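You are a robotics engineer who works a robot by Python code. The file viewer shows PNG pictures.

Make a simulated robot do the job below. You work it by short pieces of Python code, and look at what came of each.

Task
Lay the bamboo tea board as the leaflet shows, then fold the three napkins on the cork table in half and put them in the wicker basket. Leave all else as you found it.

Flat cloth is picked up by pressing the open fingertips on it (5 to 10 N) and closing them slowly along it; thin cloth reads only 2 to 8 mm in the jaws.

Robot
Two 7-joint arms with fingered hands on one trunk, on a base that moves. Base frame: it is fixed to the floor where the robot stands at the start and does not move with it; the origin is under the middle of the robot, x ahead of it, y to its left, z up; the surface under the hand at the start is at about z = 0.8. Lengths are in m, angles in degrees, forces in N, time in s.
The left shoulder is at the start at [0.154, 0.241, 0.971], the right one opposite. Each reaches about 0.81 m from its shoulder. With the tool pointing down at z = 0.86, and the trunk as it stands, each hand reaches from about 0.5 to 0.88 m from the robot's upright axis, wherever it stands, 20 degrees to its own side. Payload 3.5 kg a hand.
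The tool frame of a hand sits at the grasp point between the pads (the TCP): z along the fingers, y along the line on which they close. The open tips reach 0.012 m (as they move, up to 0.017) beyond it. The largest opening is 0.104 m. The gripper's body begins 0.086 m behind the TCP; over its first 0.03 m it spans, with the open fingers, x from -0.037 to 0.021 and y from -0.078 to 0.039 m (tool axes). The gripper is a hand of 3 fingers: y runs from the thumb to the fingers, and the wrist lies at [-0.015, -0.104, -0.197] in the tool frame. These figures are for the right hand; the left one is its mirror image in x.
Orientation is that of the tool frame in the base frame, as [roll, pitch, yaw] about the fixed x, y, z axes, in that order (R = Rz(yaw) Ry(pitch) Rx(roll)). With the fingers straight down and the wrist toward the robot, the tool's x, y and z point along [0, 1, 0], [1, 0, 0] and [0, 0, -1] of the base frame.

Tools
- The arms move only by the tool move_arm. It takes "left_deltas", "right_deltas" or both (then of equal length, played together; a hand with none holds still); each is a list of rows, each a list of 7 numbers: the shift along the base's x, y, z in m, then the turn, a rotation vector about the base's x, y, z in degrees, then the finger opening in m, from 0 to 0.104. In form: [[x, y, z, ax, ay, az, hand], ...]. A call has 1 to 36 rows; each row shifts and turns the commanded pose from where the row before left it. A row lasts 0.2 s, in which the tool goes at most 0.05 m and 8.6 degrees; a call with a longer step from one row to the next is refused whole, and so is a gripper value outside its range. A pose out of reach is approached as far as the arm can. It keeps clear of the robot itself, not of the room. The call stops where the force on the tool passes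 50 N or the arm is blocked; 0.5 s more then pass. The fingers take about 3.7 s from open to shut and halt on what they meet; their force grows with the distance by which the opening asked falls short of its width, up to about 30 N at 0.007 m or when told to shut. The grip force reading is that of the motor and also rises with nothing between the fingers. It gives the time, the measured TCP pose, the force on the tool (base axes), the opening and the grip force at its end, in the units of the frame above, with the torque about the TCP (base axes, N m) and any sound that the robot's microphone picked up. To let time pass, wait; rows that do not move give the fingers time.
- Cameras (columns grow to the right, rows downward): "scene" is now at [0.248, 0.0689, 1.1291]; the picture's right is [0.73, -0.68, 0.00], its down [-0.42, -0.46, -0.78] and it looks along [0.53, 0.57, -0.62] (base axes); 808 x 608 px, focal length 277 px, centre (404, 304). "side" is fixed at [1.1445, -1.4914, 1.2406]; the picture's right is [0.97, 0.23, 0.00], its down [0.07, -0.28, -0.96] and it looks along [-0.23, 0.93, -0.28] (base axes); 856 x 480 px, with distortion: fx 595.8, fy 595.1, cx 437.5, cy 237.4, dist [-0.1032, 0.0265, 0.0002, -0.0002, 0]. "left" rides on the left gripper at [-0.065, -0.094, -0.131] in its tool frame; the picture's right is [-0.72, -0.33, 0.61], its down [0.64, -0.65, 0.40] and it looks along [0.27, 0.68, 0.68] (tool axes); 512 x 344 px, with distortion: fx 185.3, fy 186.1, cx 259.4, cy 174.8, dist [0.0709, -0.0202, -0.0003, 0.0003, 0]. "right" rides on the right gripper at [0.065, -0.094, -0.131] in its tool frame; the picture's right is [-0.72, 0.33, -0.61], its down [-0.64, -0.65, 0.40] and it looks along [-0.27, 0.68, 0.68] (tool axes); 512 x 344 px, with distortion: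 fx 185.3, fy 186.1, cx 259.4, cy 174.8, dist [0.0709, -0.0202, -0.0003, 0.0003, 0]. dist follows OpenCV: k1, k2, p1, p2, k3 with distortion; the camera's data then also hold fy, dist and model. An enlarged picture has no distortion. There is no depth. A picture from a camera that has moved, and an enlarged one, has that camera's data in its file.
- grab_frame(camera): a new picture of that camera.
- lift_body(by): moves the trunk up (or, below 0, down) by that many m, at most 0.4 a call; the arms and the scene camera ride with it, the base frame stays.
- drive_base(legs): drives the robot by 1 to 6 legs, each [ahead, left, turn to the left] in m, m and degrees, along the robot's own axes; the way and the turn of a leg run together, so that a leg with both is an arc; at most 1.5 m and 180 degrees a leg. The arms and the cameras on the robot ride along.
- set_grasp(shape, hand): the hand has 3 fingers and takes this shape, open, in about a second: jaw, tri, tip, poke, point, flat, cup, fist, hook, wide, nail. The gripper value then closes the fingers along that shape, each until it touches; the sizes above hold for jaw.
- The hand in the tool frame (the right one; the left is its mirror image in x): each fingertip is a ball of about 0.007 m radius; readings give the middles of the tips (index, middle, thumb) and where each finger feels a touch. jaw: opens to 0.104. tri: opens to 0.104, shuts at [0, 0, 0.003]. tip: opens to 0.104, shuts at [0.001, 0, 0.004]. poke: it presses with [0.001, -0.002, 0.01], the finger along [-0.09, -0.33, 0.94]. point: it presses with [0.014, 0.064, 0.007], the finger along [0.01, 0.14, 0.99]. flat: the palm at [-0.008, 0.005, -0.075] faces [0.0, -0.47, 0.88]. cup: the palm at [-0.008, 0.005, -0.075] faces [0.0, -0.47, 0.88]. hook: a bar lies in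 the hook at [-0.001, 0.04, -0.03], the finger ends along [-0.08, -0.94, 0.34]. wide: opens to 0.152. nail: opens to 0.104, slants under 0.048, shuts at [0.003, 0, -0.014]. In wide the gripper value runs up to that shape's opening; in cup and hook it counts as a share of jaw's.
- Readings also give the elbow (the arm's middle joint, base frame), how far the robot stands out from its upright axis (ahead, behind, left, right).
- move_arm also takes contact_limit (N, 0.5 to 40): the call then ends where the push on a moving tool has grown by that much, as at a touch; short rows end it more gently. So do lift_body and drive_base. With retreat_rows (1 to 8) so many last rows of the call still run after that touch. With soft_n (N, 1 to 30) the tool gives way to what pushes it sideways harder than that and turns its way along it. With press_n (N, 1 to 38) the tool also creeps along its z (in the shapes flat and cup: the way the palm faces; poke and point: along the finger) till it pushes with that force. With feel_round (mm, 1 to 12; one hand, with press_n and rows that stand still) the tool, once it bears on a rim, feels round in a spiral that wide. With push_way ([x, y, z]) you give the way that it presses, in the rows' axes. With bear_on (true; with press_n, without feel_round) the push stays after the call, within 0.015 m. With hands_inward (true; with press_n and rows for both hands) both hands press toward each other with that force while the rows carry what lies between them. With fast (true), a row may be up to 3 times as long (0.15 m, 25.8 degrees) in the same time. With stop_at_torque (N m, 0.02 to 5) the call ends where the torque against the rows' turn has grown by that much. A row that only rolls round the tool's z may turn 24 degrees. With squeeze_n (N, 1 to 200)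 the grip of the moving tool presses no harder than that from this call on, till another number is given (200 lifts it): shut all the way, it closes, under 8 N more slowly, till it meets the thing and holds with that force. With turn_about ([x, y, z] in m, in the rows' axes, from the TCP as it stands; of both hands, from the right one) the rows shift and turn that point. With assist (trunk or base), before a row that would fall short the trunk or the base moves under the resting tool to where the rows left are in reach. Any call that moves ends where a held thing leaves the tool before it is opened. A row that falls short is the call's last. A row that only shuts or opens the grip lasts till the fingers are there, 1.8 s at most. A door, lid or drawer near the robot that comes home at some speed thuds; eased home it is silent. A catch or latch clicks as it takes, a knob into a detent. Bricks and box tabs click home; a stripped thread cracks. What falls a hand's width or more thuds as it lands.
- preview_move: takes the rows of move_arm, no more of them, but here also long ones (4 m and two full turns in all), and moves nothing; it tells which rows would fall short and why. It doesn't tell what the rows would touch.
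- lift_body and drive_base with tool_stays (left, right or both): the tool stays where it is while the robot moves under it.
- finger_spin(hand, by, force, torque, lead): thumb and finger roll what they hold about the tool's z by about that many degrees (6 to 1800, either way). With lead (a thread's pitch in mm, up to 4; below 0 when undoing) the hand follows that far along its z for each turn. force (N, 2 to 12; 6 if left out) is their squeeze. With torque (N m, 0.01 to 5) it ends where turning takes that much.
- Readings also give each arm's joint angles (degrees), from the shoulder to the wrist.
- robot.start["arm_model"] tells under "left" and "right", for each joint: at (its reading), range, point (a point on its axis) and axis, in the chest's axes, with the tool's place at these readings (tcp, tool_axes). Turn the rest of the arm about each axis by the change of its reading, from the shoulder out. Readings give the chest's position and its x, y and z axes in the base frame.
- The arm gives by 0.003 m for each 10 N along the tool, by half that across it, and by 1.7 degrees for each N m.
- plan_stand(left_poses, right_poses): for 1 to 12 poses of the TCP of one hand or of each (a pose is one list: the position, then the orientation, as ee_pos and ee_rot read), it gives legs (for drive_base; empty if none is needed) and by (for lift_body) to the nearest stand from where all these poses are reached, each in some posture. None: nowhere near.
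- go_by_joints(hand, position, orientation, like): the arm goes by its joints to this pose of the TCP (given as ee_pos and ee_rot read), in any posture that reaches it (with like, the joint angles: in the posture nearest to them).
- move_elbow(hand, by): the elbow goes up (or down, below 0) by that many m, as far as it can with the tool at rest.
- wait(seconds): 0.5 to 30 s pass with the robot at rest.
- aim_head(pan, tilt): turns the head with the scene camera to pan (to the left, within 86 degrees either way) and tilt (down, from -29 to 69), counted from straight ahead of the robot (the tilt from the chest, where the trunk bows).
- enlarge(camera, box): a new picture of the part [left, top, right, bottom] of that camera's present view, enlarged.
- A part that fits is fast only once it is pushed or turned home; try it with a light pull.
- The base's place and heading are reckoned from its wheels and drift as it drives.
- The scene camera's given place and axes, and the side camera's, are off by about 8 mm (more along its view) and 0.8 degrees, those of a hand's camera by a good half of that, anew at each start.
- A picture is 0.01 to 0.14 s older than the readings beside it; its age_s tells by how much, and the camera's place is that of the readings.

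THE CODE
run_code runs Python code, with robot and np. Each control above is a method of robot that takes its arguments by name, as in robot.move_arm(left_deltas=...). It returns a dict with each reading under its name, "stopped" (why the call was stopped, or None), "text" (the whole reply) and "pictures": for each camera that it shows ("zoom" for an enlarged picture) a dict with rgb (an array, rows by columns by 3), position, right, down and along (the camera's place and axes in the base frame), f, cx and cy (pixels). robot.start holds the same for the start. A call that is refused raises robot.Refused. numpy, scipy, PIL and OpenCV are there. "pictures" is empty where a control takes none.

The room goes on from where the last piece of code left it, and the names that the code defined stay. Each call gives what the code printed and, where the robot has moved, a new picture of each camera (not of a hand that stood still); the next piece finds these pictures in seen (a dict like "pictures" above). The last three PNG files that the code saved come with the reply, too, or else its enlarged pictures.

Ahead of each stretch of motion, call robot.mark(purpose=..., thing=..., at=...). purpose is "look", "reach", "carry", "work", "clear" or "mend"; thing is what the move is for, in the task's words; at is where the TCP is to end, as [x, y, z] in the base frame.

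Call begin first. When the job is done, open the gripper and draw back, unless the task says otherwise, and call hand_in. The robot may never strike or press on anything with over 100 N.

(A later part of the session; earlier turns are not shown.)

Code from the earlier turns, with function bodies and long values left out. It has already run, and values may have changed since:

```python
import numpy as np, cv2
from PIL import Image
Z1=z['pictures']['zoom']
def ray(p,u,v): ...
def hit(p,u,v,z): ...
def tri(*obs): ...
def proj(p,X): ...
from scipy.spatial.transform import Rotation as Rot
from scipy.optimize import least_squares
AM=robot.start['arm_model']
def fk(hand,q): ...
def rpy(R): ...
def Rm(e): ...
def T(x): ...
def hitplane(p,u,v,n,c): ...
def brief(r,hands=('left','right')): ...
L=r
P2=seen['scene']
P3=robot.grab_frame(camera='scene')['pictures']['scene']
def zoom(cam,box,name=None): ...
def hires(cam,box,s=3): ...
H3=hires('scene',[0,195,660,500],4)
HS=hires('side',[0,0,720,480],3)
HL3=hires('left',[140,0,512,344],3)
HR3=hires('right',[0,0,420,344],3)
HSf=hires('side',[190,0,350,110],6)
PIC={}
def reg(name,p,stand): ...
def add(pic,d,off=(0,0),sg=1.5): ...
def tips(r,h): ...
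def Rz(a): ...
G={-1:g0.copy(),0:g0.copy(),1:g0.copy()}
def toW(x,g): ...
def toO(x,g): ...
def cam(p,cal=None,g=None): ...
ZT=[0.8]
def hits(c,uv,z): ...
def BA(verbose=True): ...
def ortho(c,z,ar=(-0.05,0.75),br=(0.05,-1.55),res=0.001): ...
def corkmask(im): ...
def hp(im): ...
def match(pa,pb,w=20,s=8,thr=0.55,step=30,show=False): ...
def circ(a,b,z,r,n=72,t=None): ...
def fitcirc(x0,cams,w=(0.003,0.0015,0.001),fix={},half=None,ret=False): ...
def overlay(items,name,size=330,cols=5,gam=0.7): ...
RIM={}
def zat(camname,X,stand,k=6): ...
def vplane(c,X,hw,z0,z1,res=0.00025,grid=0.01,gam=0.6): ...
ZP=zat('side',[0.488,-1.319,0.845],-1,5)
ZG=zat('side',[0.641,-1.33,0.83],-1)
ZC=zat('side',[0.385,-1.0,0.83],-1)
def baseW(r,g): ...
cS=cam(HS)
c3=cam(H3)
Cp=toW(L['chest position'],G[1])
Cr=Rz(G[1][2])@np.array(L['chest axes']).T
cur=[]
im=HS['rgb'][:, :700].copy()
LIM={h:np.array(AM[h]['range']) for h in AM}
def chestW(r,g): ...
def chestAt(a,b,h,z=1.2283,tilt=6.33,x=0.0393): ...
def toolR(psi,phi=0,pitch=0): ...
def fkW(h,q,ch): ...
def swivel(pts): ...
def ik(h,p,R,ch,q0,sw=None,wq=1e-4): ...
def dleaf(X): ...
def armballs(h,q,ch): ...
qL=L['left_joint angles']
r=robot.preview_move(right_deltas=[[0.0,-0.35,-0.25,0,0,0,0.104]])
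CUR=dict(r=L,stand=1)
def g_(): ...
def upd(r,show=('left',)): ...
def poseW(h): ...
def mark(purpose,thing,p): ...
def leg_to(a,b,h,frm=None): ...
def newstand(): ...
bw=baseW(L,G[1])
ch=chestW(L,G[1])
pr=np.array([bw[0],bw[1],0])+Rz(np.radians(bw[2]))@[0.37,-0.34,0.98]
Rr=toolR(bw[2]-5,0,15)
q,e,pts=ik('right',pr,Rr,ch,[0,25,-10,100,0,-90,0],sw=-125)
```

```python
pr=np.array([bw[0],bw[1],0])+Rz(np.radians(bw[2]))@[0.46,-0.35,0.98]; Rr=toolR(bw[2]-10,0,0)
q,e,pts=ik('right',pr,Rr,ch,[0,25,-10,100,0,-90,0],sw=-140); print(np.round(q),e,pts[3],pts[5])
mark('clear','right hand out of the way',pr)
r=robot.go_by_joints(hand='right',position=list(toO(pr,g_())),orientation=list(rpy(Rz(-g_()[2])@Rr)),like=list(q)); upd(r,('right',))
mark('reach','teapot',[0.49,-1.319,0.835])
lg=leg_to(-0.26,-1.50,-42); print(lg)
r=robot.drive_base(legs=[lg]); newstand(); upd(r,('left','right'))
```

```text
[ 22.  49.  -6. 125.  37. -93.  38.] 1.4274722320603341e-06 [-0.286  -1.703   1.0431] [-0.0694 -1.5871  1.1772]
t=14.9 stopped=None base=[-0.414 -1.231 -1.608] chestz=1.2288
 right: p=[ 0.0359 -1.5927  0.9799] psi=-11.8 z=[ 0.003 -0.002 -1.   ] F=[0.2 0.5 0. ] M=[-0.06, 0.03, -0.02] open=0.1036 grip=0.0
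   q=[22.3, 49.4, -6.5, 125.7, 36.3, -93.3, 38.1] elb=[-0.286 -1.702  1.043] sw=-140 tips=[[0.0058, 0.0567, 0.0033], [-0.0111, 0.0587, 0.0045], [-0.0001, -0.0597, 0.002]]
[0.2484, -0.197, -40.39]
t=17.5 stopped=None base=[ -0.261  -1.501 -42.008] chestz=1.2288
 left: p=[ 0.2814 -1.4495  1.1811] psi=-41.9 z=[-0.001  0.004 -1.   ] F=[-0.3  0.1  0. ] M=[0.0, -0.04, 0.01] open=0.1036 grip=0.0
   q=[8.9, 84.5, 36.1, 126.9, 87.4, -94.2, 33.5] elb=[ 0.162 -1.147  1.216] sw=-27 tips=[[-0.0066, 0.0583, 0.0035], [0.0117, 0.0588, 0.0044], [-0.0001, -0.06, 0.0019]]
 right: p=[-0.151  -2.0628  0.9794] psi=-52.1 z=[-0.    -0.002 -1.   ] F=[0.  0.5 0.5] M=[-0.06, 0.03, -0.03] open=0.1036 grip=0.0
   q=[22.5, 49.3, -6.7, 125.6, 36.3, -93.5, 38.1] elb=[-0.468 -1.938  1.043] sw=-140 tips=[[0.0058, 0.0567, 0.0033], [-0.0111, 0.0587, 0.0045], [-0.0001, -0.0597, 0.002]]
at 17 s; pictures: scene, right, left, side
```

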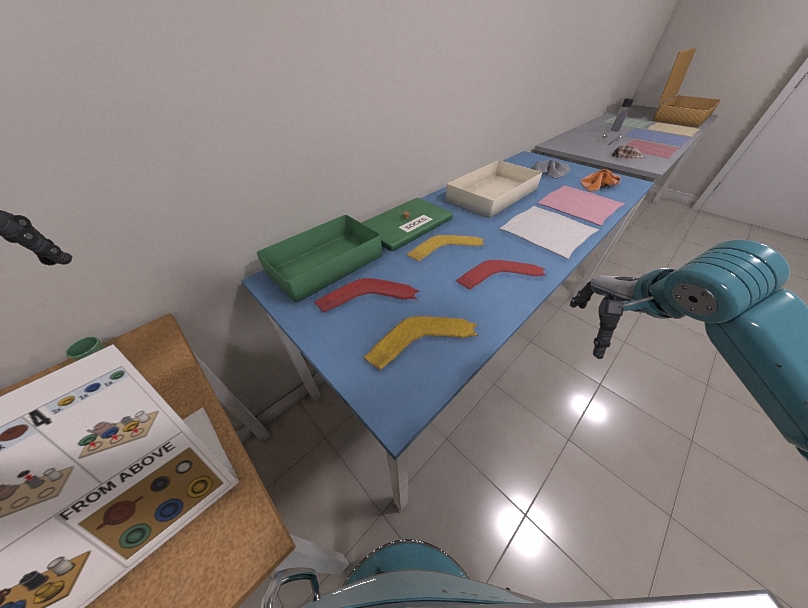

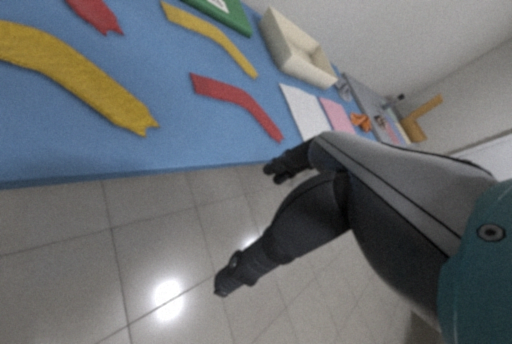

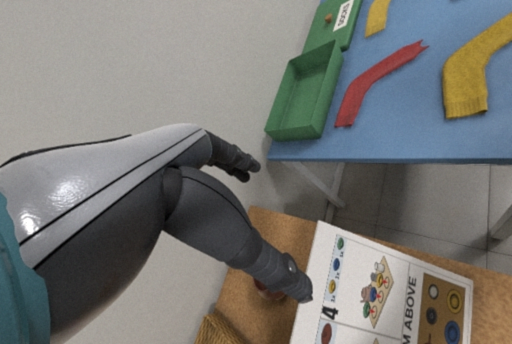

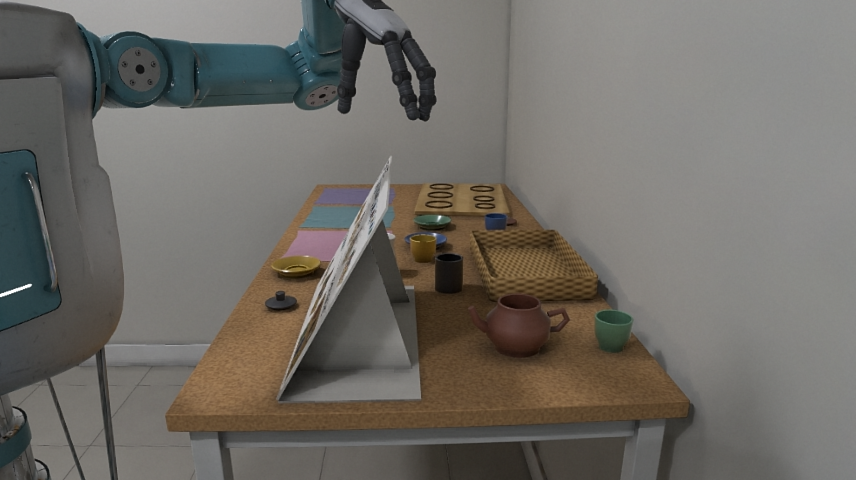

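```python
REF={}
def refmaps(names):
    for n in names:
        im,_=ortho(cam(PIC[n]),ZT[0]); REF[n]=(hp(im),corkmask(im))
refmaps(['H3','HS','HR3','HL3','P0'])
def matchref(c,s=8,w=20,step=25,thr=0.55,refs=None):
    ib,(a0,b0,rs)=ortho(c,ZT[0]); mb=corkmask(ib); hb=np.pad(hp(ib),40); XA=[];XB=[]
    for i in range(53+w,747-w,step):
        for j in range(53+w,1547-w,step):
            if mb[i-w-2:i+w+2,j-w-2:j+w+2].mean()<0.98: continue
            best=None
            for n,(ha,ma) in REF.items():
                if refs and n not in refs: continue
                if ma[i-w-3:i+w+3,j-w-3:j+w+3].mean()<0.99 or ha[i-w:i+w,j-w:j+w].std()>0.06: continue
                m=cv2.matchTemplate(hb[40+i-w-s:40+i+w+s,40+j-w-s:40+j+w+s],ha[i-w:i+w,j-w:j+w],cv2.TM_CCOEFF_NORMED)
                y,x=np.unravel_index(m.argmax(),m.shape)
                if m[y,x]<thr or not(0<y<2*s and 0<x<2*s) or (best and best[0]>m[y,x]): continue
                dy=0.5*(m[y-1,x]-m[y+1,x])/(m[y-1,x]-2*m[y,x]+m[y+1,x]); dx=0.5*(m[y,x-1]-m[y,x+1])/(m[y,x-1]-2*m[y,x]+m[y,x+1])
                best=(m[y,x],[a0-i*rs,b0-j*rs,ZT[0]],[a0-(i+y-s+dy)*rs,b0-(j+x-s+dx)*rs,ZT[0]])
            if best: XA.append(best[1]); XB.append(best[2])
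    return np.array(XA),np.array(XB)
def localize(p,ss=(30,5),apply=True):
    g=G[p['stand']].copy()
    for s in ss:
        c=cam(p,g=g); XA,XB=matchref(c,s=s)
        if len(XA)<4: print('few matches',len(XA)); return
        XO=toO(XB,g); d0=np.median((XA-XB)[:,:2],0)
        f=least_squares(lambda x:((toW(XO,x)-XA)[:,:2]*1000).ravel(),g+[*d0,0],loss='cauchy',f_scale=0.7,x_scale=0.001); g=f.x
    e=np.linalg.norm(f.fun.reshape(-1,2),axis=1); old=baseW(CUR['r'],G[p['stand']]); new=baseW(CUR['r'],g)
    print('localize n',len(XA),'inl',(e<1).sum(),'med',np.round(np.median(e),2),'span',np.ptp(XA[e<1],axis=0)[:2],'base',np.round(new,4),'change',np.round(new-old,4))
    if apply: G[p['stand']]=g
    return g
def snap(camname,box=None,s=2):
    if box is None: box={'scene':[0,0,808,608],'side':[0,0,856,480]}.get(camname,[0,0,512,344])
    p=hires(camname,box,s); p['stand']=-1 if camname=='side' else CUR['stand']; return p
def camerr(p,ss=(8,4)):
    """6-dof correction of a picture from the cork alone: gives the corrected camera"""
    c=cam(p); c0=c
    for s in ss:
        XA,XB=matchref(c,s=s,w=16,step=16)
        if len(XA)<8: print('few',len(XA)); return c0
        uv=proj(c,XB)
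        def mk(x):
            q=dict(c0); Rr=Rot.from_rotvec(x[3:]).as_matrix(); q.update(position=c0['position']+x[:3],right=Rr@c0['right'],down=Rr@c0['down'],along=Rr@c0['along']); return q
        f=least_squares(lambda x:np.r_[((hits(mk(x),uv,ZT[0])-XA)[:,:2]/0.0003).ravel(),x[:3]/0.003,x[3:]/0.005],np.zeros(6),loss='cauchy',f_scale=1.5,x_scale=0.001); c=mk(f.x)
    e=np.linalg.norm(f.fun[:-6].reshape(-1,2),axis=1)*0.3
    print('camerr n',len(XA),'med',np.round(np.median(e),2),'span',np.round(np.ptp(XA[e<1],axis=0)[:2],2),'dpos mm',np.round(f.x[:3]*1000,1),'drot',np.round(np.degrees(f.x[3:]),2)); c['corr']=f.x; c['pos0']=c0['position']
    return c
r=robot.aim_head(pan=55,tilt=45); upd(r,())
HA=snap('scene',[0,150,600,608],2.5); localize(HA)
HLa=snap('left',[150,150,512,344],3); localize(HLa,apply=False); camerr(HLa)
upd(CUR['r'])
```

```text
t=19.1 stopped=None base=[ -0.261  -1.501 -42.008] chestz=1.2288
localize n 41 inl 37 med 0.18 span [0.55 1.45] base [ -0.2602  -1.5045 -42.0009] change [ 0.0009 -0.0031  0.0067]
localize n 45 inl 44 med 0.18 span [0.2 0.3] base [ -0.26    -1.5031 -42.0246] change [ 0.0002  0.0014 -0.0237]
camerr n 116 med 0.13 span [0.22 0.3 ] dpos mm [-0.1  0.9  0.6] drot [ 0.02  0.01 -0.02]
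t=19.1 stopped=None base=[ -0.26   -1.505 -42.001] chestz=1.2288
 left: p=[ 0.2822 -1.4525  1.1813] psi=-41.9 z=[-0.001  0.004 -1.   ] F=[-0.9  0.2  0.2] M=[0.02, -0.11, 0.04] open=0.1036 grip=0.0
   q=[8.9, 84.5, 36.1, 126.9, 87.4, -94.2, 33.5] elb=[ 0.162 -1.151  1.216] sw=-27 tips=[[-0.0066, 0.0583, 0.0035], [0.0117, 0.0588, 0.0044], [-0.0001, -0.06, 0.0019]]
at 19 s; pictures: scene, side, 120_zoom.png, 121_zoom.png, 122_zoom.png
```

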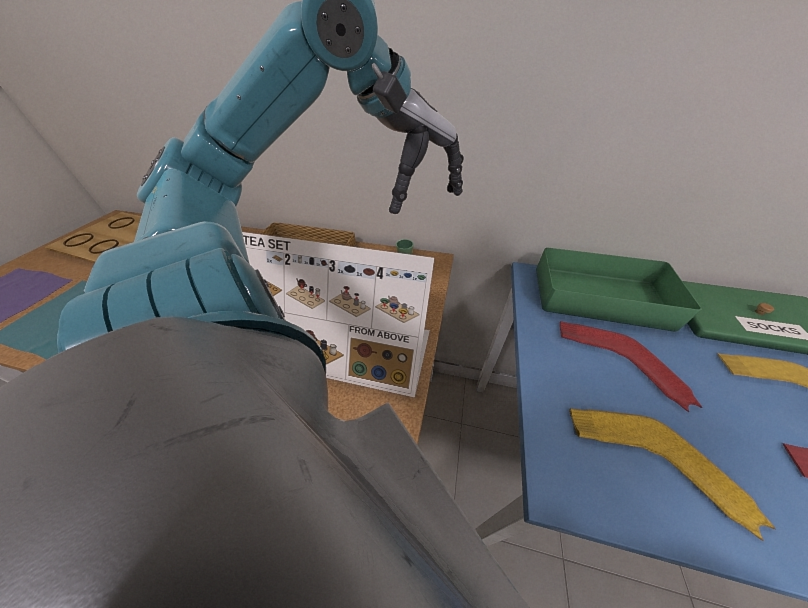

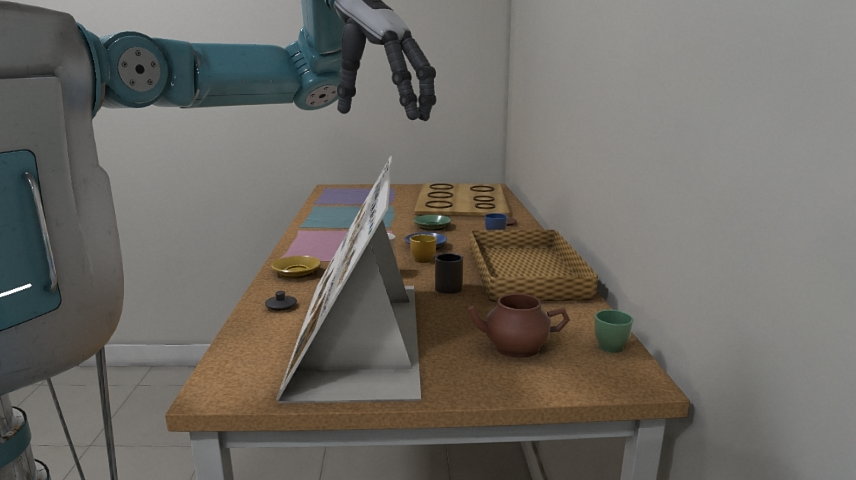

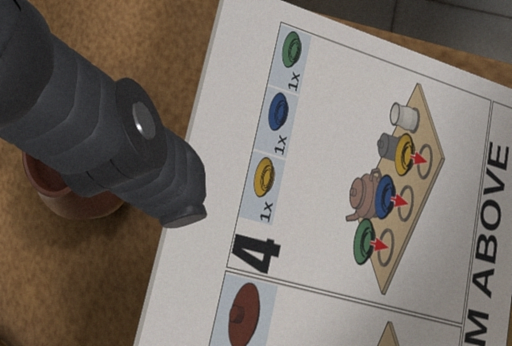

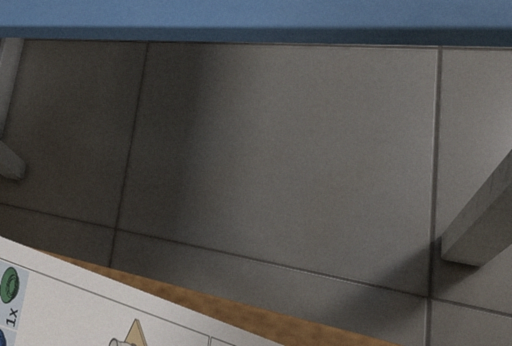

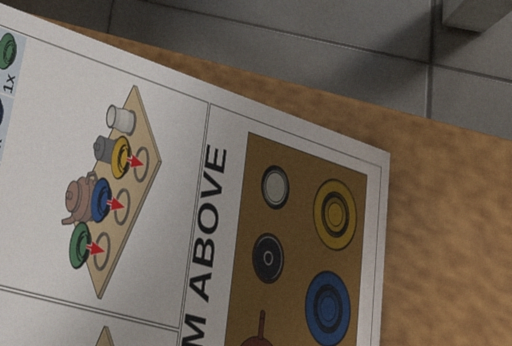

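```python
def blank(): Image.new('RGB',(8,8)).save('z0.png')
G[CUR['stand']][1]+=0.001
ch=chestW(CUR['r'],g_()); q0=np.array(CUR['r']['left_joint angles'])
for sw in(35,50,65):
    q=np.array([100,50,-100,70,60,-80,130.]); print('sw',sw)
    for z in(0.836,0.95,1.05,1.14):
        q,e,pts=ik('left',np.array([0.4903,-1.319,z]),toolR(75),ch,q,sw); X,rr=armballs('left',q,ch); print('  ',z,np.round(q),round(e,4),round((dleaf(X)-rr).min(),3),pts[3])
    print('  joint path',[np.round(fkW('left',q0+(q-q0)*t,ch)[0],2).tolist() for t in(.25,.5,.75)])
# least-motion guess at the controller on a straight way
q=q0.copy(); p0,_=poseW('left')
for t in np.linspace(0,1,9)[1:]:
    q,e,pts=ik('left',p0+(np.array([0.49,-1.319,1.14])-p0)*t,toolR(-42+117*t),ch,q)
print(np.round(q),swivel(pts))
for z in np.linspace(1.14,0.836,8):
    q,e,pts=ik('left',np.array([0.49,-1.319,z]),toolR(75),ch,q)
print(np.round(q),swivel(pts)); blank()
```

```text
sw 35
   0.836 [  87.   56. -122.   54.   75.  -73.  125.] 0.0 0.02 [ 0.2384 -1.3058  1.1815]
   0.95 [ 117.   60. -142.   67.   81.  -82.  124.] 0.0 0.101 [ 0.2336 -1.2787  1.2622]
   1.05 [ 134.   60. -147.   70.   82.  -92.  118.] 0.0001 0.169 [ 0.2205 -1.265   1.3058]
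   1.14 [ 143.   57. -147.   65.   83. -100.  110.] 0.0001 0.226 [ 0.2104 -1.2695  1.3388]
  joint path [[0.31, -1.48, 1.11], [0.34, -1.51, 1.06], [0.41, -1.47, 1.04]]
sw 50
   0.836 [  95.   52. -142.   54.   88.  -66.  127.] 0.0 0.029 [ 0.2435 -1.3247  1.2003]
   0.95 [ 119.   59. -147.   67.   84.  -80.  124.] 0.0001 0.103 [ 0.2341 -1.2839  1.2686]
   1.05 [ 134.   60. -147.   70.   82.  -92.  118.] 0.0002 0.169 [ 0.2207 -1.2654  1.3058]
   1.14 [ 143.   57. -147.   65.   83. -100.  109.] 0.0002 0.226 [ 0.2106 -1.2699  1.3388]
  joint path [[0.31, -1.48, 1.11], [0.34, -1.51, 1.05], [0.41, -1.47, 1.04]]
sw 65
   0.836 [  97.   50. -147.   53.   92.  -64.  126.] 0.0001 0.031 [ 0.2444 -1.331   1.2044]
   0.95 [ 118.   59. -147.   67.   84.  -80.  124.] 0.0003 0.103 [ 0.2342 -1.2842  1.2685]
   1.05 [ 133.   60. -147.   70.   82.  -92.  118.] 0.0004 0.169 [ 0.2208 -1.2658  1.3058]
   1.14 [ 143.   57. -147.   65.   83. -100.  109.] 0.0004 0.226 [ 0.2107 -1.2703  1.3388]
  joint path [[0.31, -1.48, 1.11], [0.34, -1.51, 1.05], [0.41, -1.47, 1.04]]
[ -37.  123.   32.   65.   83. -100.  110.] 25.557693849369244
[-66. 137.  -0.  70. 106. -46. 133.] 77.3249301814988
at 19 s; pictures: z0.png
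```

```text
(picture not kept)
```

```python
from scipy.spatial.transform import Slerp
from scipy.ndimage import gaussian_filter1d
def plan(hand,wps,v=0.04,w=7.5,blend=0.03,n=None,op=None,ease=True,start=None):
    """wps: [(p,R[,opening])] in the table frame -> poses for each row; corners are rounded"""
    p0,R0=start[:2] if start else poseW(hand); o0=OPEN[hand] if not start else start[2]
    Ps=[p0];Rs=[R0];Os=[o0]
    for wp in wps:
        Ps.append(np.array(wp[0],float) if wp[0] is not None else Ps[-1]); Rs.append(wp[1] if wp[1] is not None else Rs[-1]); Os.append(wp[2] if len(wp)>2 and wp[2] is not None else Os[-1])
    Ps=np.array(Ps); RR=Rot.from_matrix(np.array(Rs)); ang=np.degrees((RR[1:]*RR[:-1].inv()).magnitude())
    vs=np.broadcast_to(v,len(wps)); dur=np.maximum(np.maximum(np.linalg.norm(np.diff(Ps,axis=0),axis=1)/vs,ang/w),1e-3); Tk=np.r_[0,np.cumsum(dur)]
    dt=0.02; sg=(blend/np.max(vs)/1.5 if ease else 1e-3); pad=2*sg
    tt=np.arange(-pad-4*sg,Tk[-1]+pad+4*sg,dt); tc=np.clip(tt,0,Tk[-1])
    X=np.stack([np.interp(tc,Tk,Ps[:,i]) for i in range(3)]+[np.interp(tc,Tk,Os),tc],1); X=gaussian_filter1d(X,max(sg/dt,1e-3),axis=0,mode='nearest')
    N=n or int(np.ceil(Tk[-1]+2*pad)); ts=np.linspace(-pad,Tk[-1]+pad,N+1)[1:]
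    Y=np.stack([np.interp(ts,tt,X[:,i]) for i in range(5)],1); Y[-1]=[*Ps[-1],Os[-1],Tk[-1]]
    Rn=Slerp(Tk,RR)(np.clip(Y[:,4],0,Tk[-1])).as_matrix()
    return [(y[:3],R,float(y[3]) if op is None else op) for y,R in zip(Y,Rn)]
OPEN=dict(left=0.104,right=0.104)
def rows(hand,poses):
    p,R=poseW(hand); Q=Rz(-g_()[2]); out=[]
    for pp,Rn,o in poses:
        out.append([*map(float,Q@(pp-p)),*map(float,Q@Rot.from_matrix(Rn@R.T).as_rotvec(degrees=True)),round(float(o),4)]); p,R=pp,Rn
    return out
def go(poses,hand='left',check=True,**kw):
    rw=rows(hand,poses)
    if check:
        t=robot.preview_move(**{hand+'_deltas':rw})['text']
        if not t.startswith('every row is in reach'): print('PREVIEW:',t); raise RuntimeError('not in reach')
    r=robot.move_arm(**{hand+'_deltas':rw},**kw); OPEN[hand]=poses[-1][2]; return upd(r,(hand,))
def clear_leaf():
    r=CUR['r']; X,rr=armballs('left',r['left_joint angles'],chestW(r,g_())); print('leaflet room',np.round((dleaf(X)-rr).min(),3))
mark('reach','teapot',[0.4903,-1.319,0.836])
r=robot.set_grasp(shape='wide',hand='left'); upd(r); OPEN['left']=0.152
ps=plan('left',[([0.42,-1.37,1.17],toolR(25),0.145),([0.485,-1.319,1.06],toolR(80),0.14)]); print(len(ps))
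r=go(ps); clear_leaf()
```

```text
t=20.1 stopped=None base=[ -0.26   -1.504 -42.001] chestz=1.2288
 left: p=[ 0.2822 -1.4515  1.1813] psi=-41.9 z=[-0.001  0.004 -1.   ] F=[-0.3  0.4  0.2] M=[-0.05, -0.05, -0.01] open=0.1512 grip=0.1
   q=[8.9, 84.5, 36.1, 126.9, 87.4, -94.2, 33.5] elb=[ 0.162 -1.15   1.216] sw=-27 tips=[[-0.0059, 0.0819, -0.014], [0.0113, 0.0819, -0.012], [-0.001, -0.0827, -0.0141]]
19
t=24.4 stopped=None base=[ -0.26   -1.504 -42.001] chestz=1.2288
 left: p=[ 0.4845 -1.3191  1.0604] psi=79.8 z=[-0.004 -0.003 -1.   ] F=[-0.6  0.3 -0.3] M=[0.0, -0.1, -0.05] open=0.142 grip=0.0
   q=[-43.8, 122.5, 27.9, 68.1, 87.5, -93.0, 120.5] elb=[ 0.22  -1.275  1.318] sw=33 tips=[[-0.0063, 0.0767, -0.0091], [0.0103, 0.0769, -0.0099], [0.0006, -0.0798, -0.0097]]
  left joints allow a turn about the tool's z of: [130.0, -30.0]
leaflet room 0.179
at 24 s; pictures: scene, left, side
```

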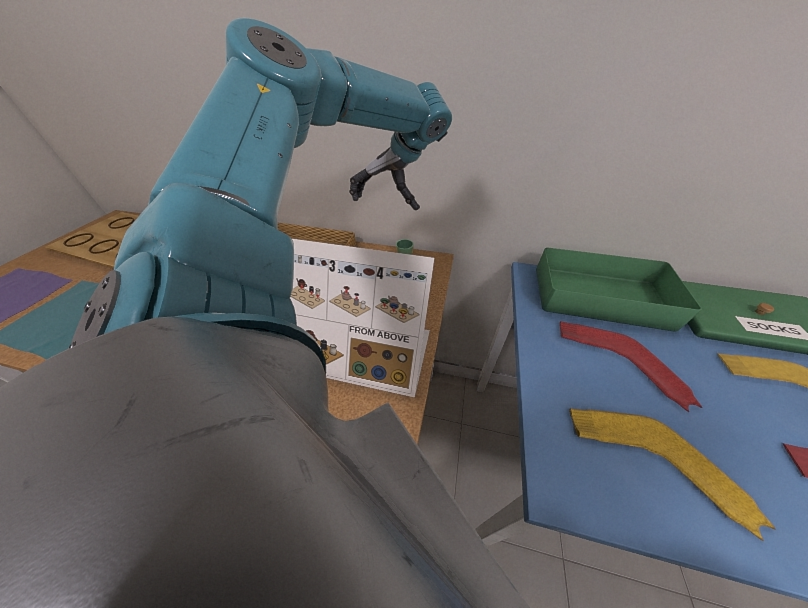

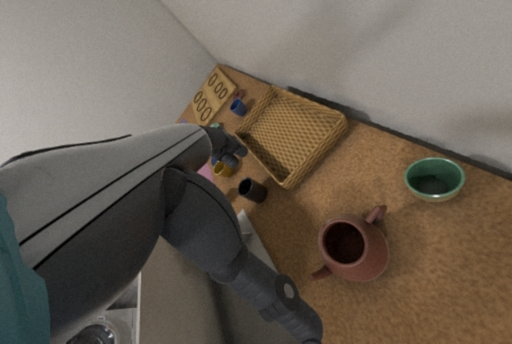

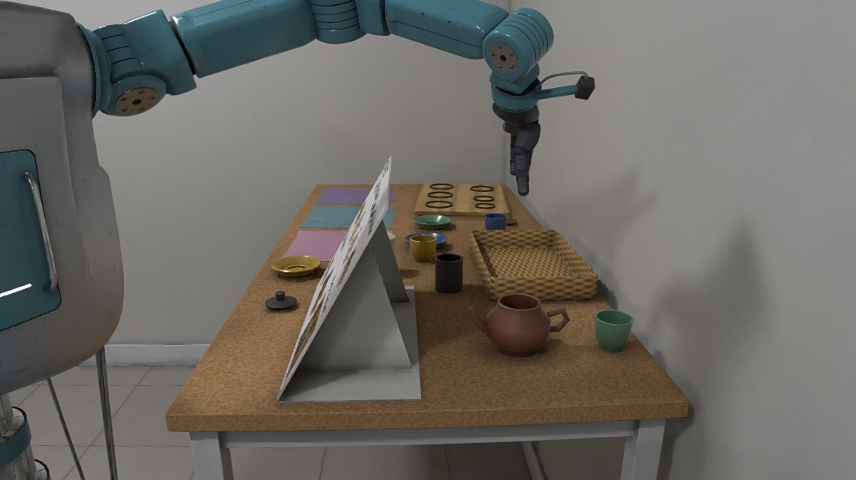

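```python
HLb=snap('left',[180,40,500,344],4); cb=camerr(HLb)
x,e=fitcirc([0.4903,-1.319,0.877,0.030],[cb,cam(ZP),cam(Z1)],w=(0.0018,0.001,0.001),half='far',ret=True); print('pot inner',x,e); POT=x.copy()
x,e=fitcirc([0.6414,-1.33,0.852,0.0265],[cb,cam(ZG),cam(Z1)],w=(0.0015,0.001),half='far',ret=True); print('gC inner',x,e); RIM['gC']=x
x,e=fitcirc([0.401,-1.0615,0.8655,0.024],[cb,cam(ZC),cam(Z1),cam(HL3)],w=(0.0015,0.001),half='far',ret=True); print('caddy inner',x,e); RIM['caddy']=x
def showortho(c,z,a,b,hw,res=0.0004,gam=0.7,grid=0.02):
    im,_=ortho(c,z,(a-hw,a+hw),(b+hw,b-hw),res); im=(255*(im/255.)**gam).astype(np.uint8); n=int(hw/grid)
    for i in range(-n,n+1):
        for j in range(-n,n+1): cv2.circle(im,(int(round((hw+j*grid)/res)),int(round((hw+i*grid)/res))),2,(255,0,0) if i==0 or j==0 else (0,0,255),-1)
    return im
Image.fromarray(np.hstack([showortho(cb,0.862,POT[0],POT[1],0.1),showortho(cb,0.852,RIM['gC'][0],RIM['gC'][1],0.1),showortho(cb,0.85,0.575,-0.975,0.2,0.0008)])).save('z1.png')
q=np.array(CUR['r']['left_joint angles']); ch=chestW(CUR['r'],g_())
for z in np.linspace(1.06,0.836,6):
    q,e,pts=ik('left',np.array([POT[0],POT[1],z]),toolR(80),ch,q); X,rr=armballs('left',q,ch); print(round(z,3),np.round(q),round(swivel(pts)),round((dleaf(X)-rr).min(),3))
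```

```text
camerr n 339 med 0.17 span [0.38 1.42] dpos mm [ 0.4 -1.6  0.3] drot [-0.27 -0.07 -0.04]
pot inner [ 0.4899 -1.321   0.8779  0.0297] 0.0457191541355429
gC inner [ 0.6413 -1.3301  0.8521  0.0268] 0.06791227656476483
caddy inner [ 0.4015 -1.0607  0.8649  0.0235] 0.06938346607954213
Traceback (most recent call last):
  File "code22", line 10, in <module>
    Image.fromarray(np.hstack([showortho(cb,0.862,POT[0],POT[1],0.1),showortho(cb,0.852,RIM['gC'][0],RIM['gC'][1],0.1),showortho(cb,0.85,0.575,-0.975,0.2,0.0008)])).save('z1.png')
                    ~~~~~~~~~^^^^^^^^^^^^^^^^^^^^^^^^^^^^^^^^^^^^^^^^^^^^^^^^^^^^^^^^^^^^^^^^^^^^^^^^^^^^^^^^^^^^^^^^^^^^^^^^^^^^^^^^^^^^^^^^^^^^^^^^^^^^^^^^^^^^^^
ValueError: all the input array dimensions except for the concatenation axis must match exactly, but along dimension 0, the array at index 0 has size 501 and the array at index 1 has size 500
at 24 s; pictures: 138_zoom.png, 139_zoom.png, 140_zoom.png
```

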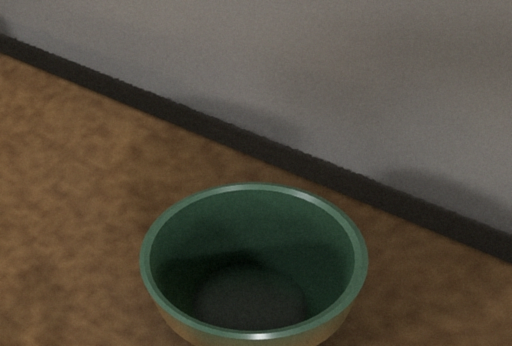

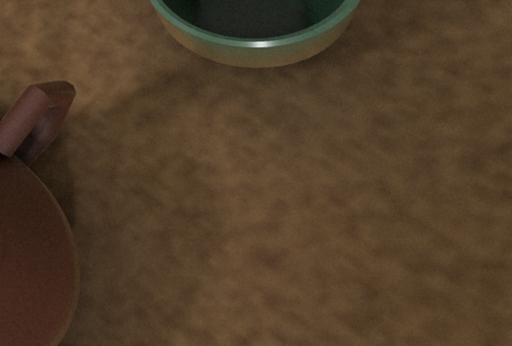

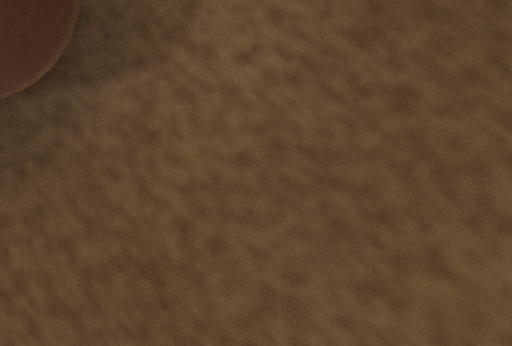

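```python
def hs(ims,name):
    h=max(i.shape[0] for i in ims); Image.fromarray(np.hstack([np.pad(i,((0,h-i.shape[0]),(0,0),(0,0))) for i in ims])).save(name)
hs([showortho(cb,0.862,POT[0],POT[1],0.1),showortho(cb,0.85,0.575,-0.975,0.2,0.0008)],'z1.png')
q=np.array(CUR['r']['left_joint angles']); ch=chestW(CUR['r'],g_())
for z in np.linspace(1.06,0.836,6):
    q,e,pts=ik('left',np.array([POT[0],POT[1],z]),toolR(80),ch,q); X,rr=armballs('left',q,ch); print(round(z,3),np.round(q),round(swivel(pts)),round((dleaf(X)-rr).min(),3))
print(cb['corr'])
```

```text
1.06 [-45. 124.  28.  66.  88. -92. 120.] 34 0.181
1.015 [-51. 123.  29.  66.  88. -87. 123.] 37 0.151
0.97 [-58. 124.  29.  65.  89. -82. 126.] 41 0.12
0.926 [-66. 126.  29.  62.  92. -76. 127.] 46 0.092
0.881 [-66. 140.   0.  62. 117. -55. 127.] 78 0.072
0.836 [-66. 138.  -0.  69. 110. -48. 135.] 77 0.05
[ 0.0004 -0.0016  0.0003 -0.0047 -0.0011 -0.0006]
at 24 s; pictures: z1.png
```

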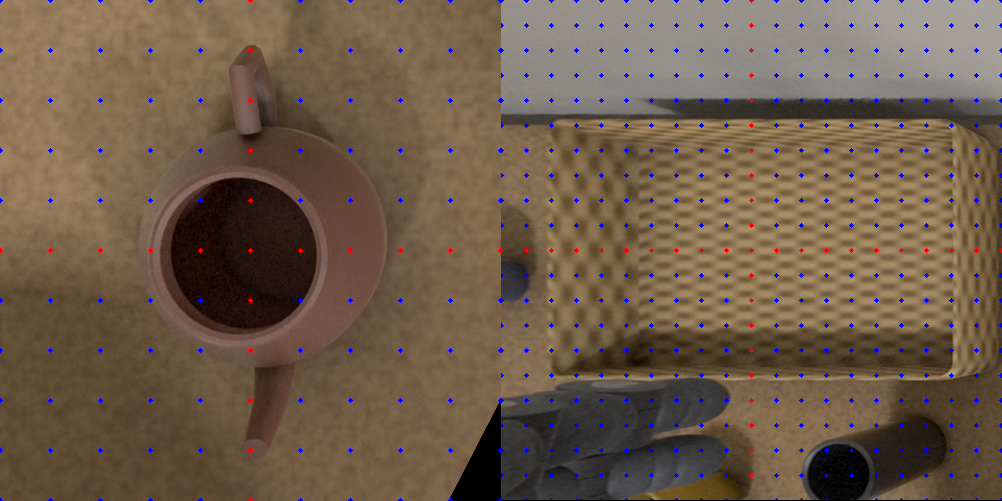

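```python
p,R=poseW('left'); Zh=zat('scene',p+[0,-0.02,0.05],CUR['stand'],6); c=cam(Zh)
def toolplane(c,p,R,res=0.0004):
    ys=np.arange(0.11,-0.11,-res); zs=np.arange(-0.14,0.03,res); yy,zz=np.meshgrid(ys,zs)
    X=p+np.stack([0*yy.ravel(),yy.ravel(),zz.ravel()],1)@R.T; uv=(proj(c,X)-0.5).astype(np.float32).reshape(yy.shape+(2,))
    im=cv2.remap(c['rgb'],uv[...,0],uv[...,1],cv2.INTER_CUBIC); im=(255*(im/255.)**0.6).astype(np.uint8)
    for y in np.arange(-0.1,0.101,0.02):
        for z in np.arange(-0.12,0.021,0.02): cv2.circle(im,(int(round((0.11-y)/res)),int(round((z+0.14)/res))),2,(255,0,0) if abs(y)<1e-6 or abs(z)<1e-6 else (0,0,255),-1)
    return im
p1=toW(L['left_ee_pos'],G[1]); R1=Rz(G[1][2])@Rm(L['left_ee_rot'])
hs([toolplane(c,p,R),toolplane(cam(HSf),p1,R1)],'z1.png')
```

```text
at 24 s; pictures: z1.png
```

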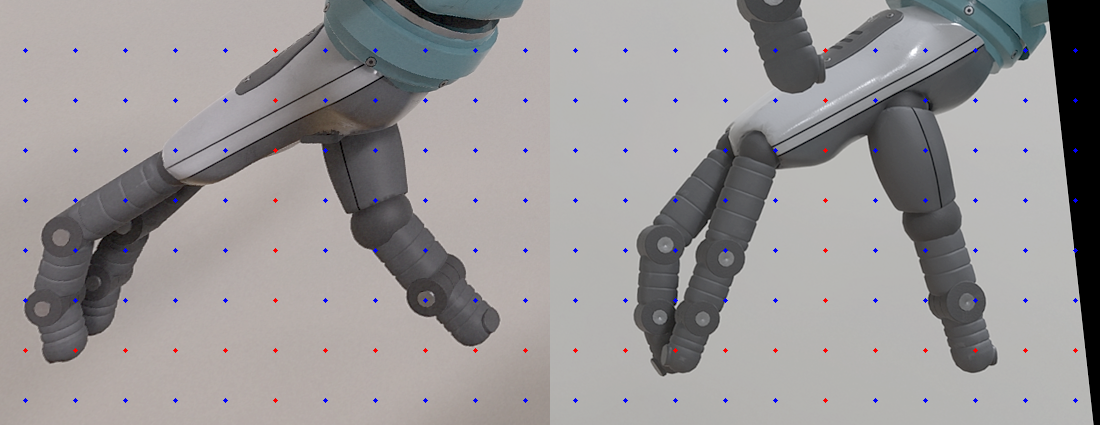

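```python
hs([vplane(cam(Z1),POT,0.056,0.83,0.9,res=0.00016,grid=0.005),vplane(cb,POT,0.056,0.78,0.9,res=0.00025,grid=0.01)],'z1.png')
def prof(pts,a,b,z0=0.8,n=60): return [circ(a,b,z0+z,r,n) for r,z in pts]
pf=[(0.036,0),(0.05,0.024),(0.05,0.046),(0.034,0.067),(0.034,0.078)]
overlay([(c_,[POT[0],POT[1],0.845],0.07,prof(pf,POT[0],POT[1])) for c_ in(cam(ZP),cb)],'z2.png',size=600,gam=0.55)
```

```text
at 24 s; pictures: z1.png, z2.png
```

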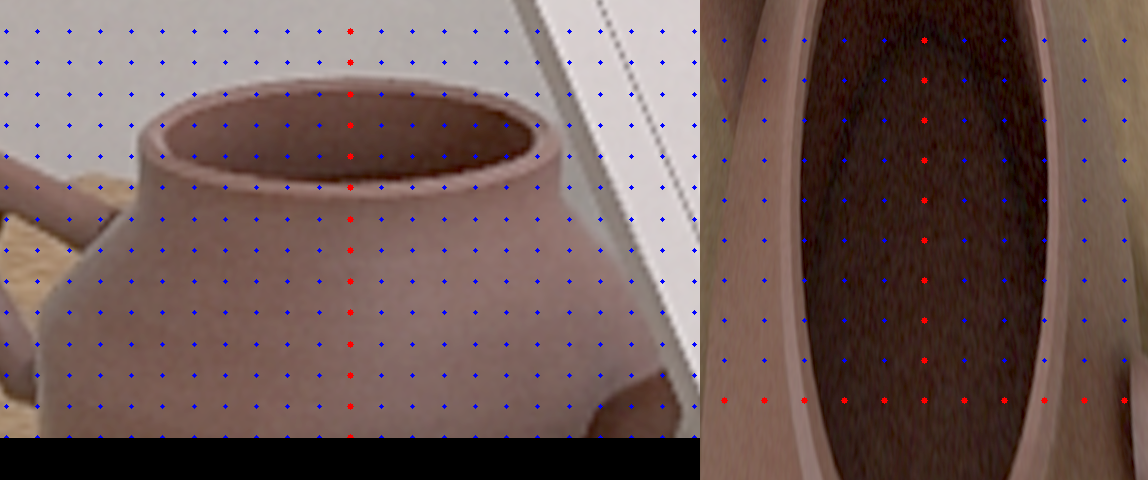

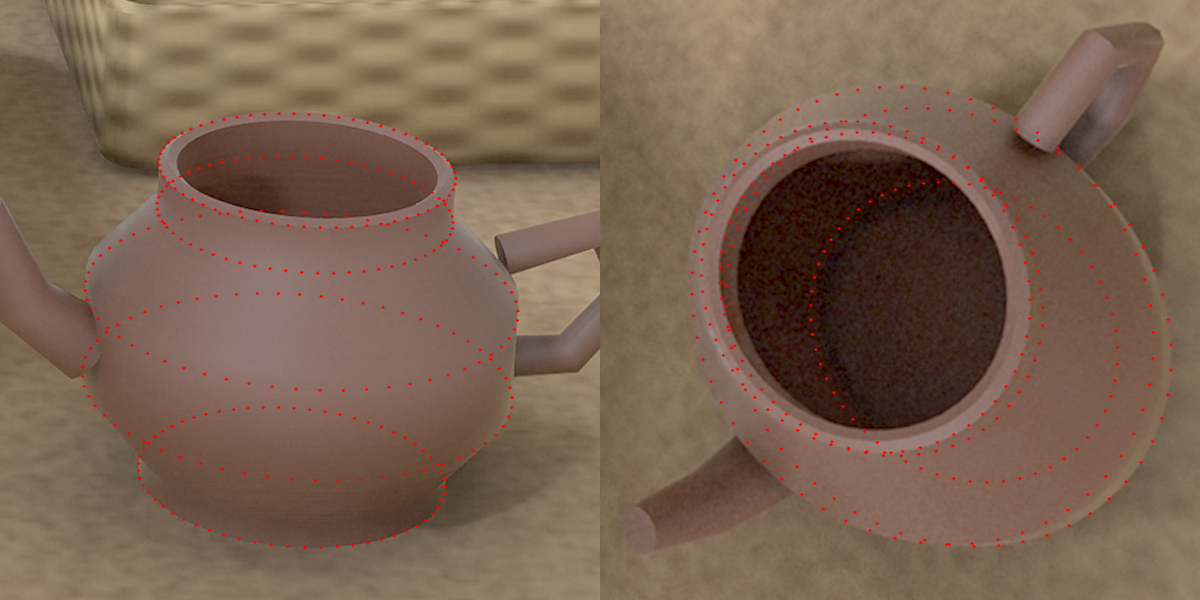

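```python
def handoff(c,hand='left'):
    """true TCP minus told TCP, and the turn, from a cork-corrected hand picture"""
    p,R=poseW(hand); x=c['corr']; return x[:3]+np.cross(x[3:],p-c['pos0'])
off=handoff(cb); print(off)
r=robot.set_grasp(shape='jaw',hand='left'); CUR['r']=r; OPEN['left']=0.104
R=toolR(80); tgt=np.array([POT[0],POT[1],0.876])-R@[0.0013,0,0]-off*[1,0.8,0]
r=go(plan('left',[(tgt+[0,0,0.04],R,0.09),(tgt,R,0.088)],v=[0.035,0.015])); clear_leaf()
def check_hand(hand='left',box=[150,100,450,344]):
    h=snap(hand,box,3); c=camerr(h); print('true-told mm',np.round(handoff(c,hand)*1000,1)); return c
c=check_hand(); Zs=zat('side',tgt,-1,4); tp=toW(tips(CUR['r'],'left'),g_()); print(tp)
overlay([(cc,tgt,0.08,[tp,circ(*POT[:3],0.034)]) for cc in(cam(Zs),c)],'z1.png',size=550,gam=0.6)
```

```text
[ 0.0006 -0.0022 -0.0002]
PREVIEW: left hand would fall short: row 8, 9 (row 8: joint 1 at its end (1 is at the shoulder); short by 0.011 m and 0.0 degrees; another posture of the arm reaches the last pose; with assist the robot looks for a place from which the rows are in reach)
left fingertips at the last pose, as now bent (base frame): [[1.065, -0.569, 0.874], [1.048, -0.57, 0.872], [1.073, -0.688, 0.875]]
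Traceback (most recent call last):
  File "code26", line 7, in <module>
    r=go(plan('left',[(tgt+[0,0,0.04],R,0.09),(tgt,R,0.088)],v=[0.035,0.015])); clear_leaf()
  File "code21", line 28, in go
    if not t.startswith('every row is in reach'): print('PREVIEW:',t); raise RuntimeError('not in reach')
                                                                       ^^^^^^^^^^^^^^^^^^^^^^^^^^^^^^^^^^
RuntimeError: not in reach
at 25 s; pictures: scene, left, side
```

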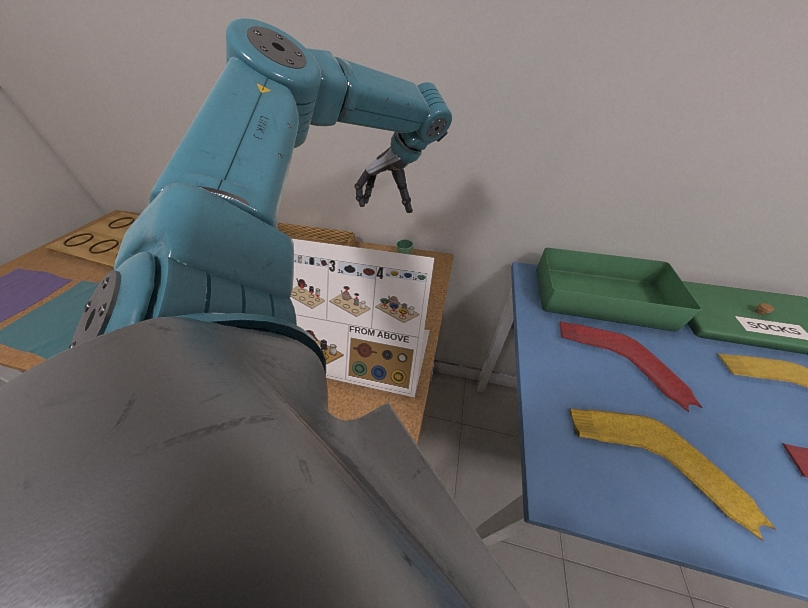

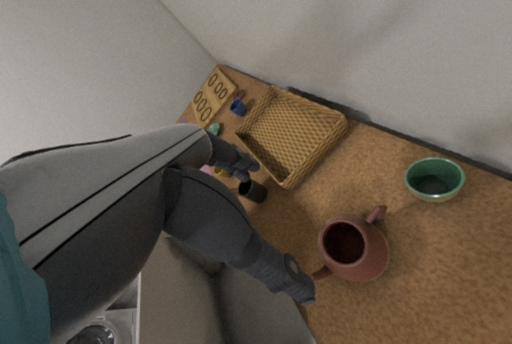

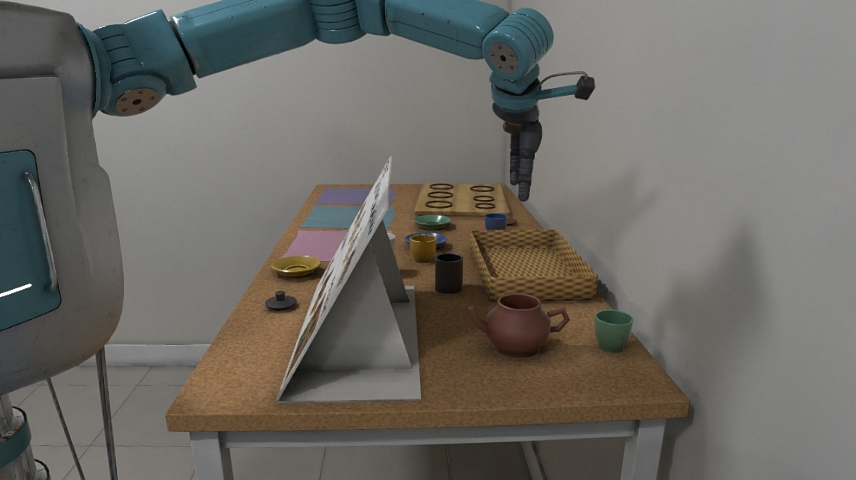

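```python
def pv(poses,hand='left'):
    t=robot.preview_move(**{hand+'_deltas':rows(hand,poses)})['text'].split('\n')[0]; return t
for psi in(80,72,65,58):
    R=toolR(psi); tgt=np.array([POT[0],POT[1],0.876])-R@[0.0013,0,0]-off*[1,0.8,0]
    print(psi,pv(plan('left',[(tgt+[0,0,0.04],R,0.09),(tgt,R,0.088)],v=[0.035,0.015]))[:150])
    q=np.array(CUR['r']['left_joint angles'])
    for t in np.linspace(0,1,8): q,e,pts=ik('left',p+(tgt-p)*t,toolR(80+(psi-80)*t),ch,q)
    X,rr=armballs('left',q,ch); print('   ',np.round(q),round(swivel(pts)),round((dleaf(X)-rr).min(),3))
blank()
```

```text
80 left hand would fall short: row 8, 9 (row 8: joint 1 at its end (1 is at the shoulder); short by 0.011 m and 0.0 degrees; another posture of the arm r
    [-66. 140.   0.  63. 116. -54. 128.] 78 0.07
72 every row is in reach
    [-66. 139.   0.  64. 112. -51. 124.] 78 0.066
65 every row is in reach
    [-66. 130.  14.  67.  93. -56. 125.] 62 0.059
58 every row is in reach
    [-66. 124.  22.  72.  80. -59. 123.] 51 0.052
at 25 s; pictures: scene, side, z0.png
```

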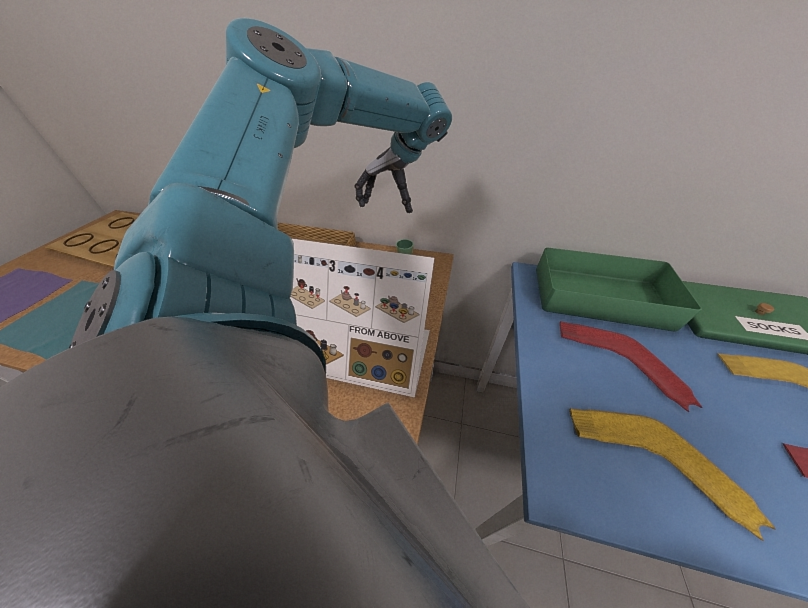

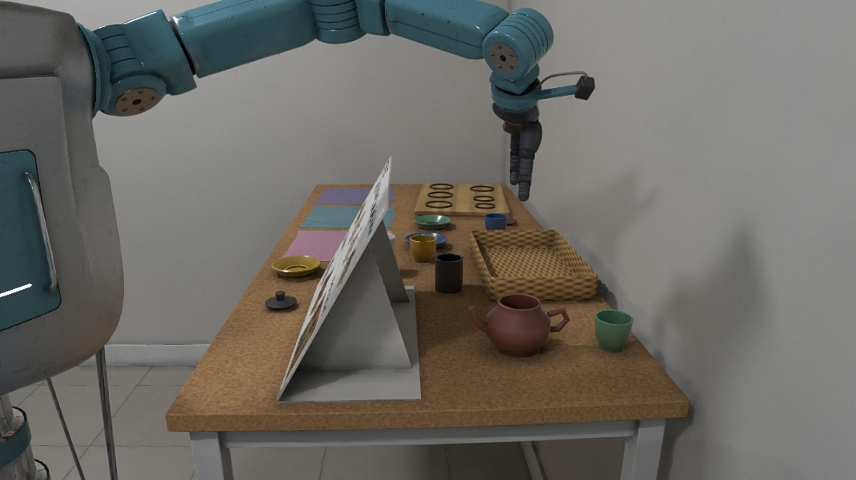

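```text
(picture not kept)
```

```python
R=toolR(69); tgt=np.array([POT[0],POT[1],0.876])-R@[0.0013,0,0]-off*[1,0.8,0]
r=go(plan('left',[(tgt+[0,0,0.04],R,0.09),(tgt,R,0.088)],v=[0.035,0.015])); clear_leaf()
def check_hand(hand='left',box=[150,100,450,344]):
    h=snap(hand,box,3); c=camerr(h)
    if 'corr' in c: print('true-told mm',np.round(handoff(c,hand)*1000,1))
    return c
c=check_hand(); Zs=zat('side',tgt,-1,4); tp=toW(tips(CUR['r'],'left'),g_()); print(tgt,tp)
overlay([(cc,tgt,0.08,[tp,circ(*POT[:3],0.034)]) for cc in(cam(Zs),c)],'z1.png',size=550,gam=0.6)
```

```text
t=28.1 stopped=None base=[ -0.26   -1.504 -42.001] chestz=1.2279
 left: p=[ 0.4906 -1.3194  0.8758] psi=69.3 z=[ 0.002  0.001 -1.   ] F=[-0.4  0.  -0.5] M=[0.04, -0.06, -0.03] open=0.0871 grip=0.1
   q=[-66.3, 136.2, 5.4, 64.5, 104.9, -53.5, 124.5] elb=[ 0.244 -1.351  1.264] sw=72 tips=[[-0.0053, 0.0501, 0.0043], [0.0112, 0.0518, 0.0044], [-0.0002, -0.052, 0.0033]]
  left joints allow a turn about the tool's z of: [120.0, 0.0]
leaflet room 0.063
camerr n 79 med 0.19 span [0.26 0.88] dpos mm [ 0.7 -2.   0.6] drot [-0.29  0.03 -0.04]
true-told mm [ 0.7 -2.6  0.1]
[ 0.4905 -1.3197  0.876 ] [[ 0.5133 -1.2744  0.8716]
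 [ 0.4985 -1.267   0.8715]
 [ 0.4724 -1.3682  0.8724]]
at 28 s; pictures: scene, left, side, z1.png
```

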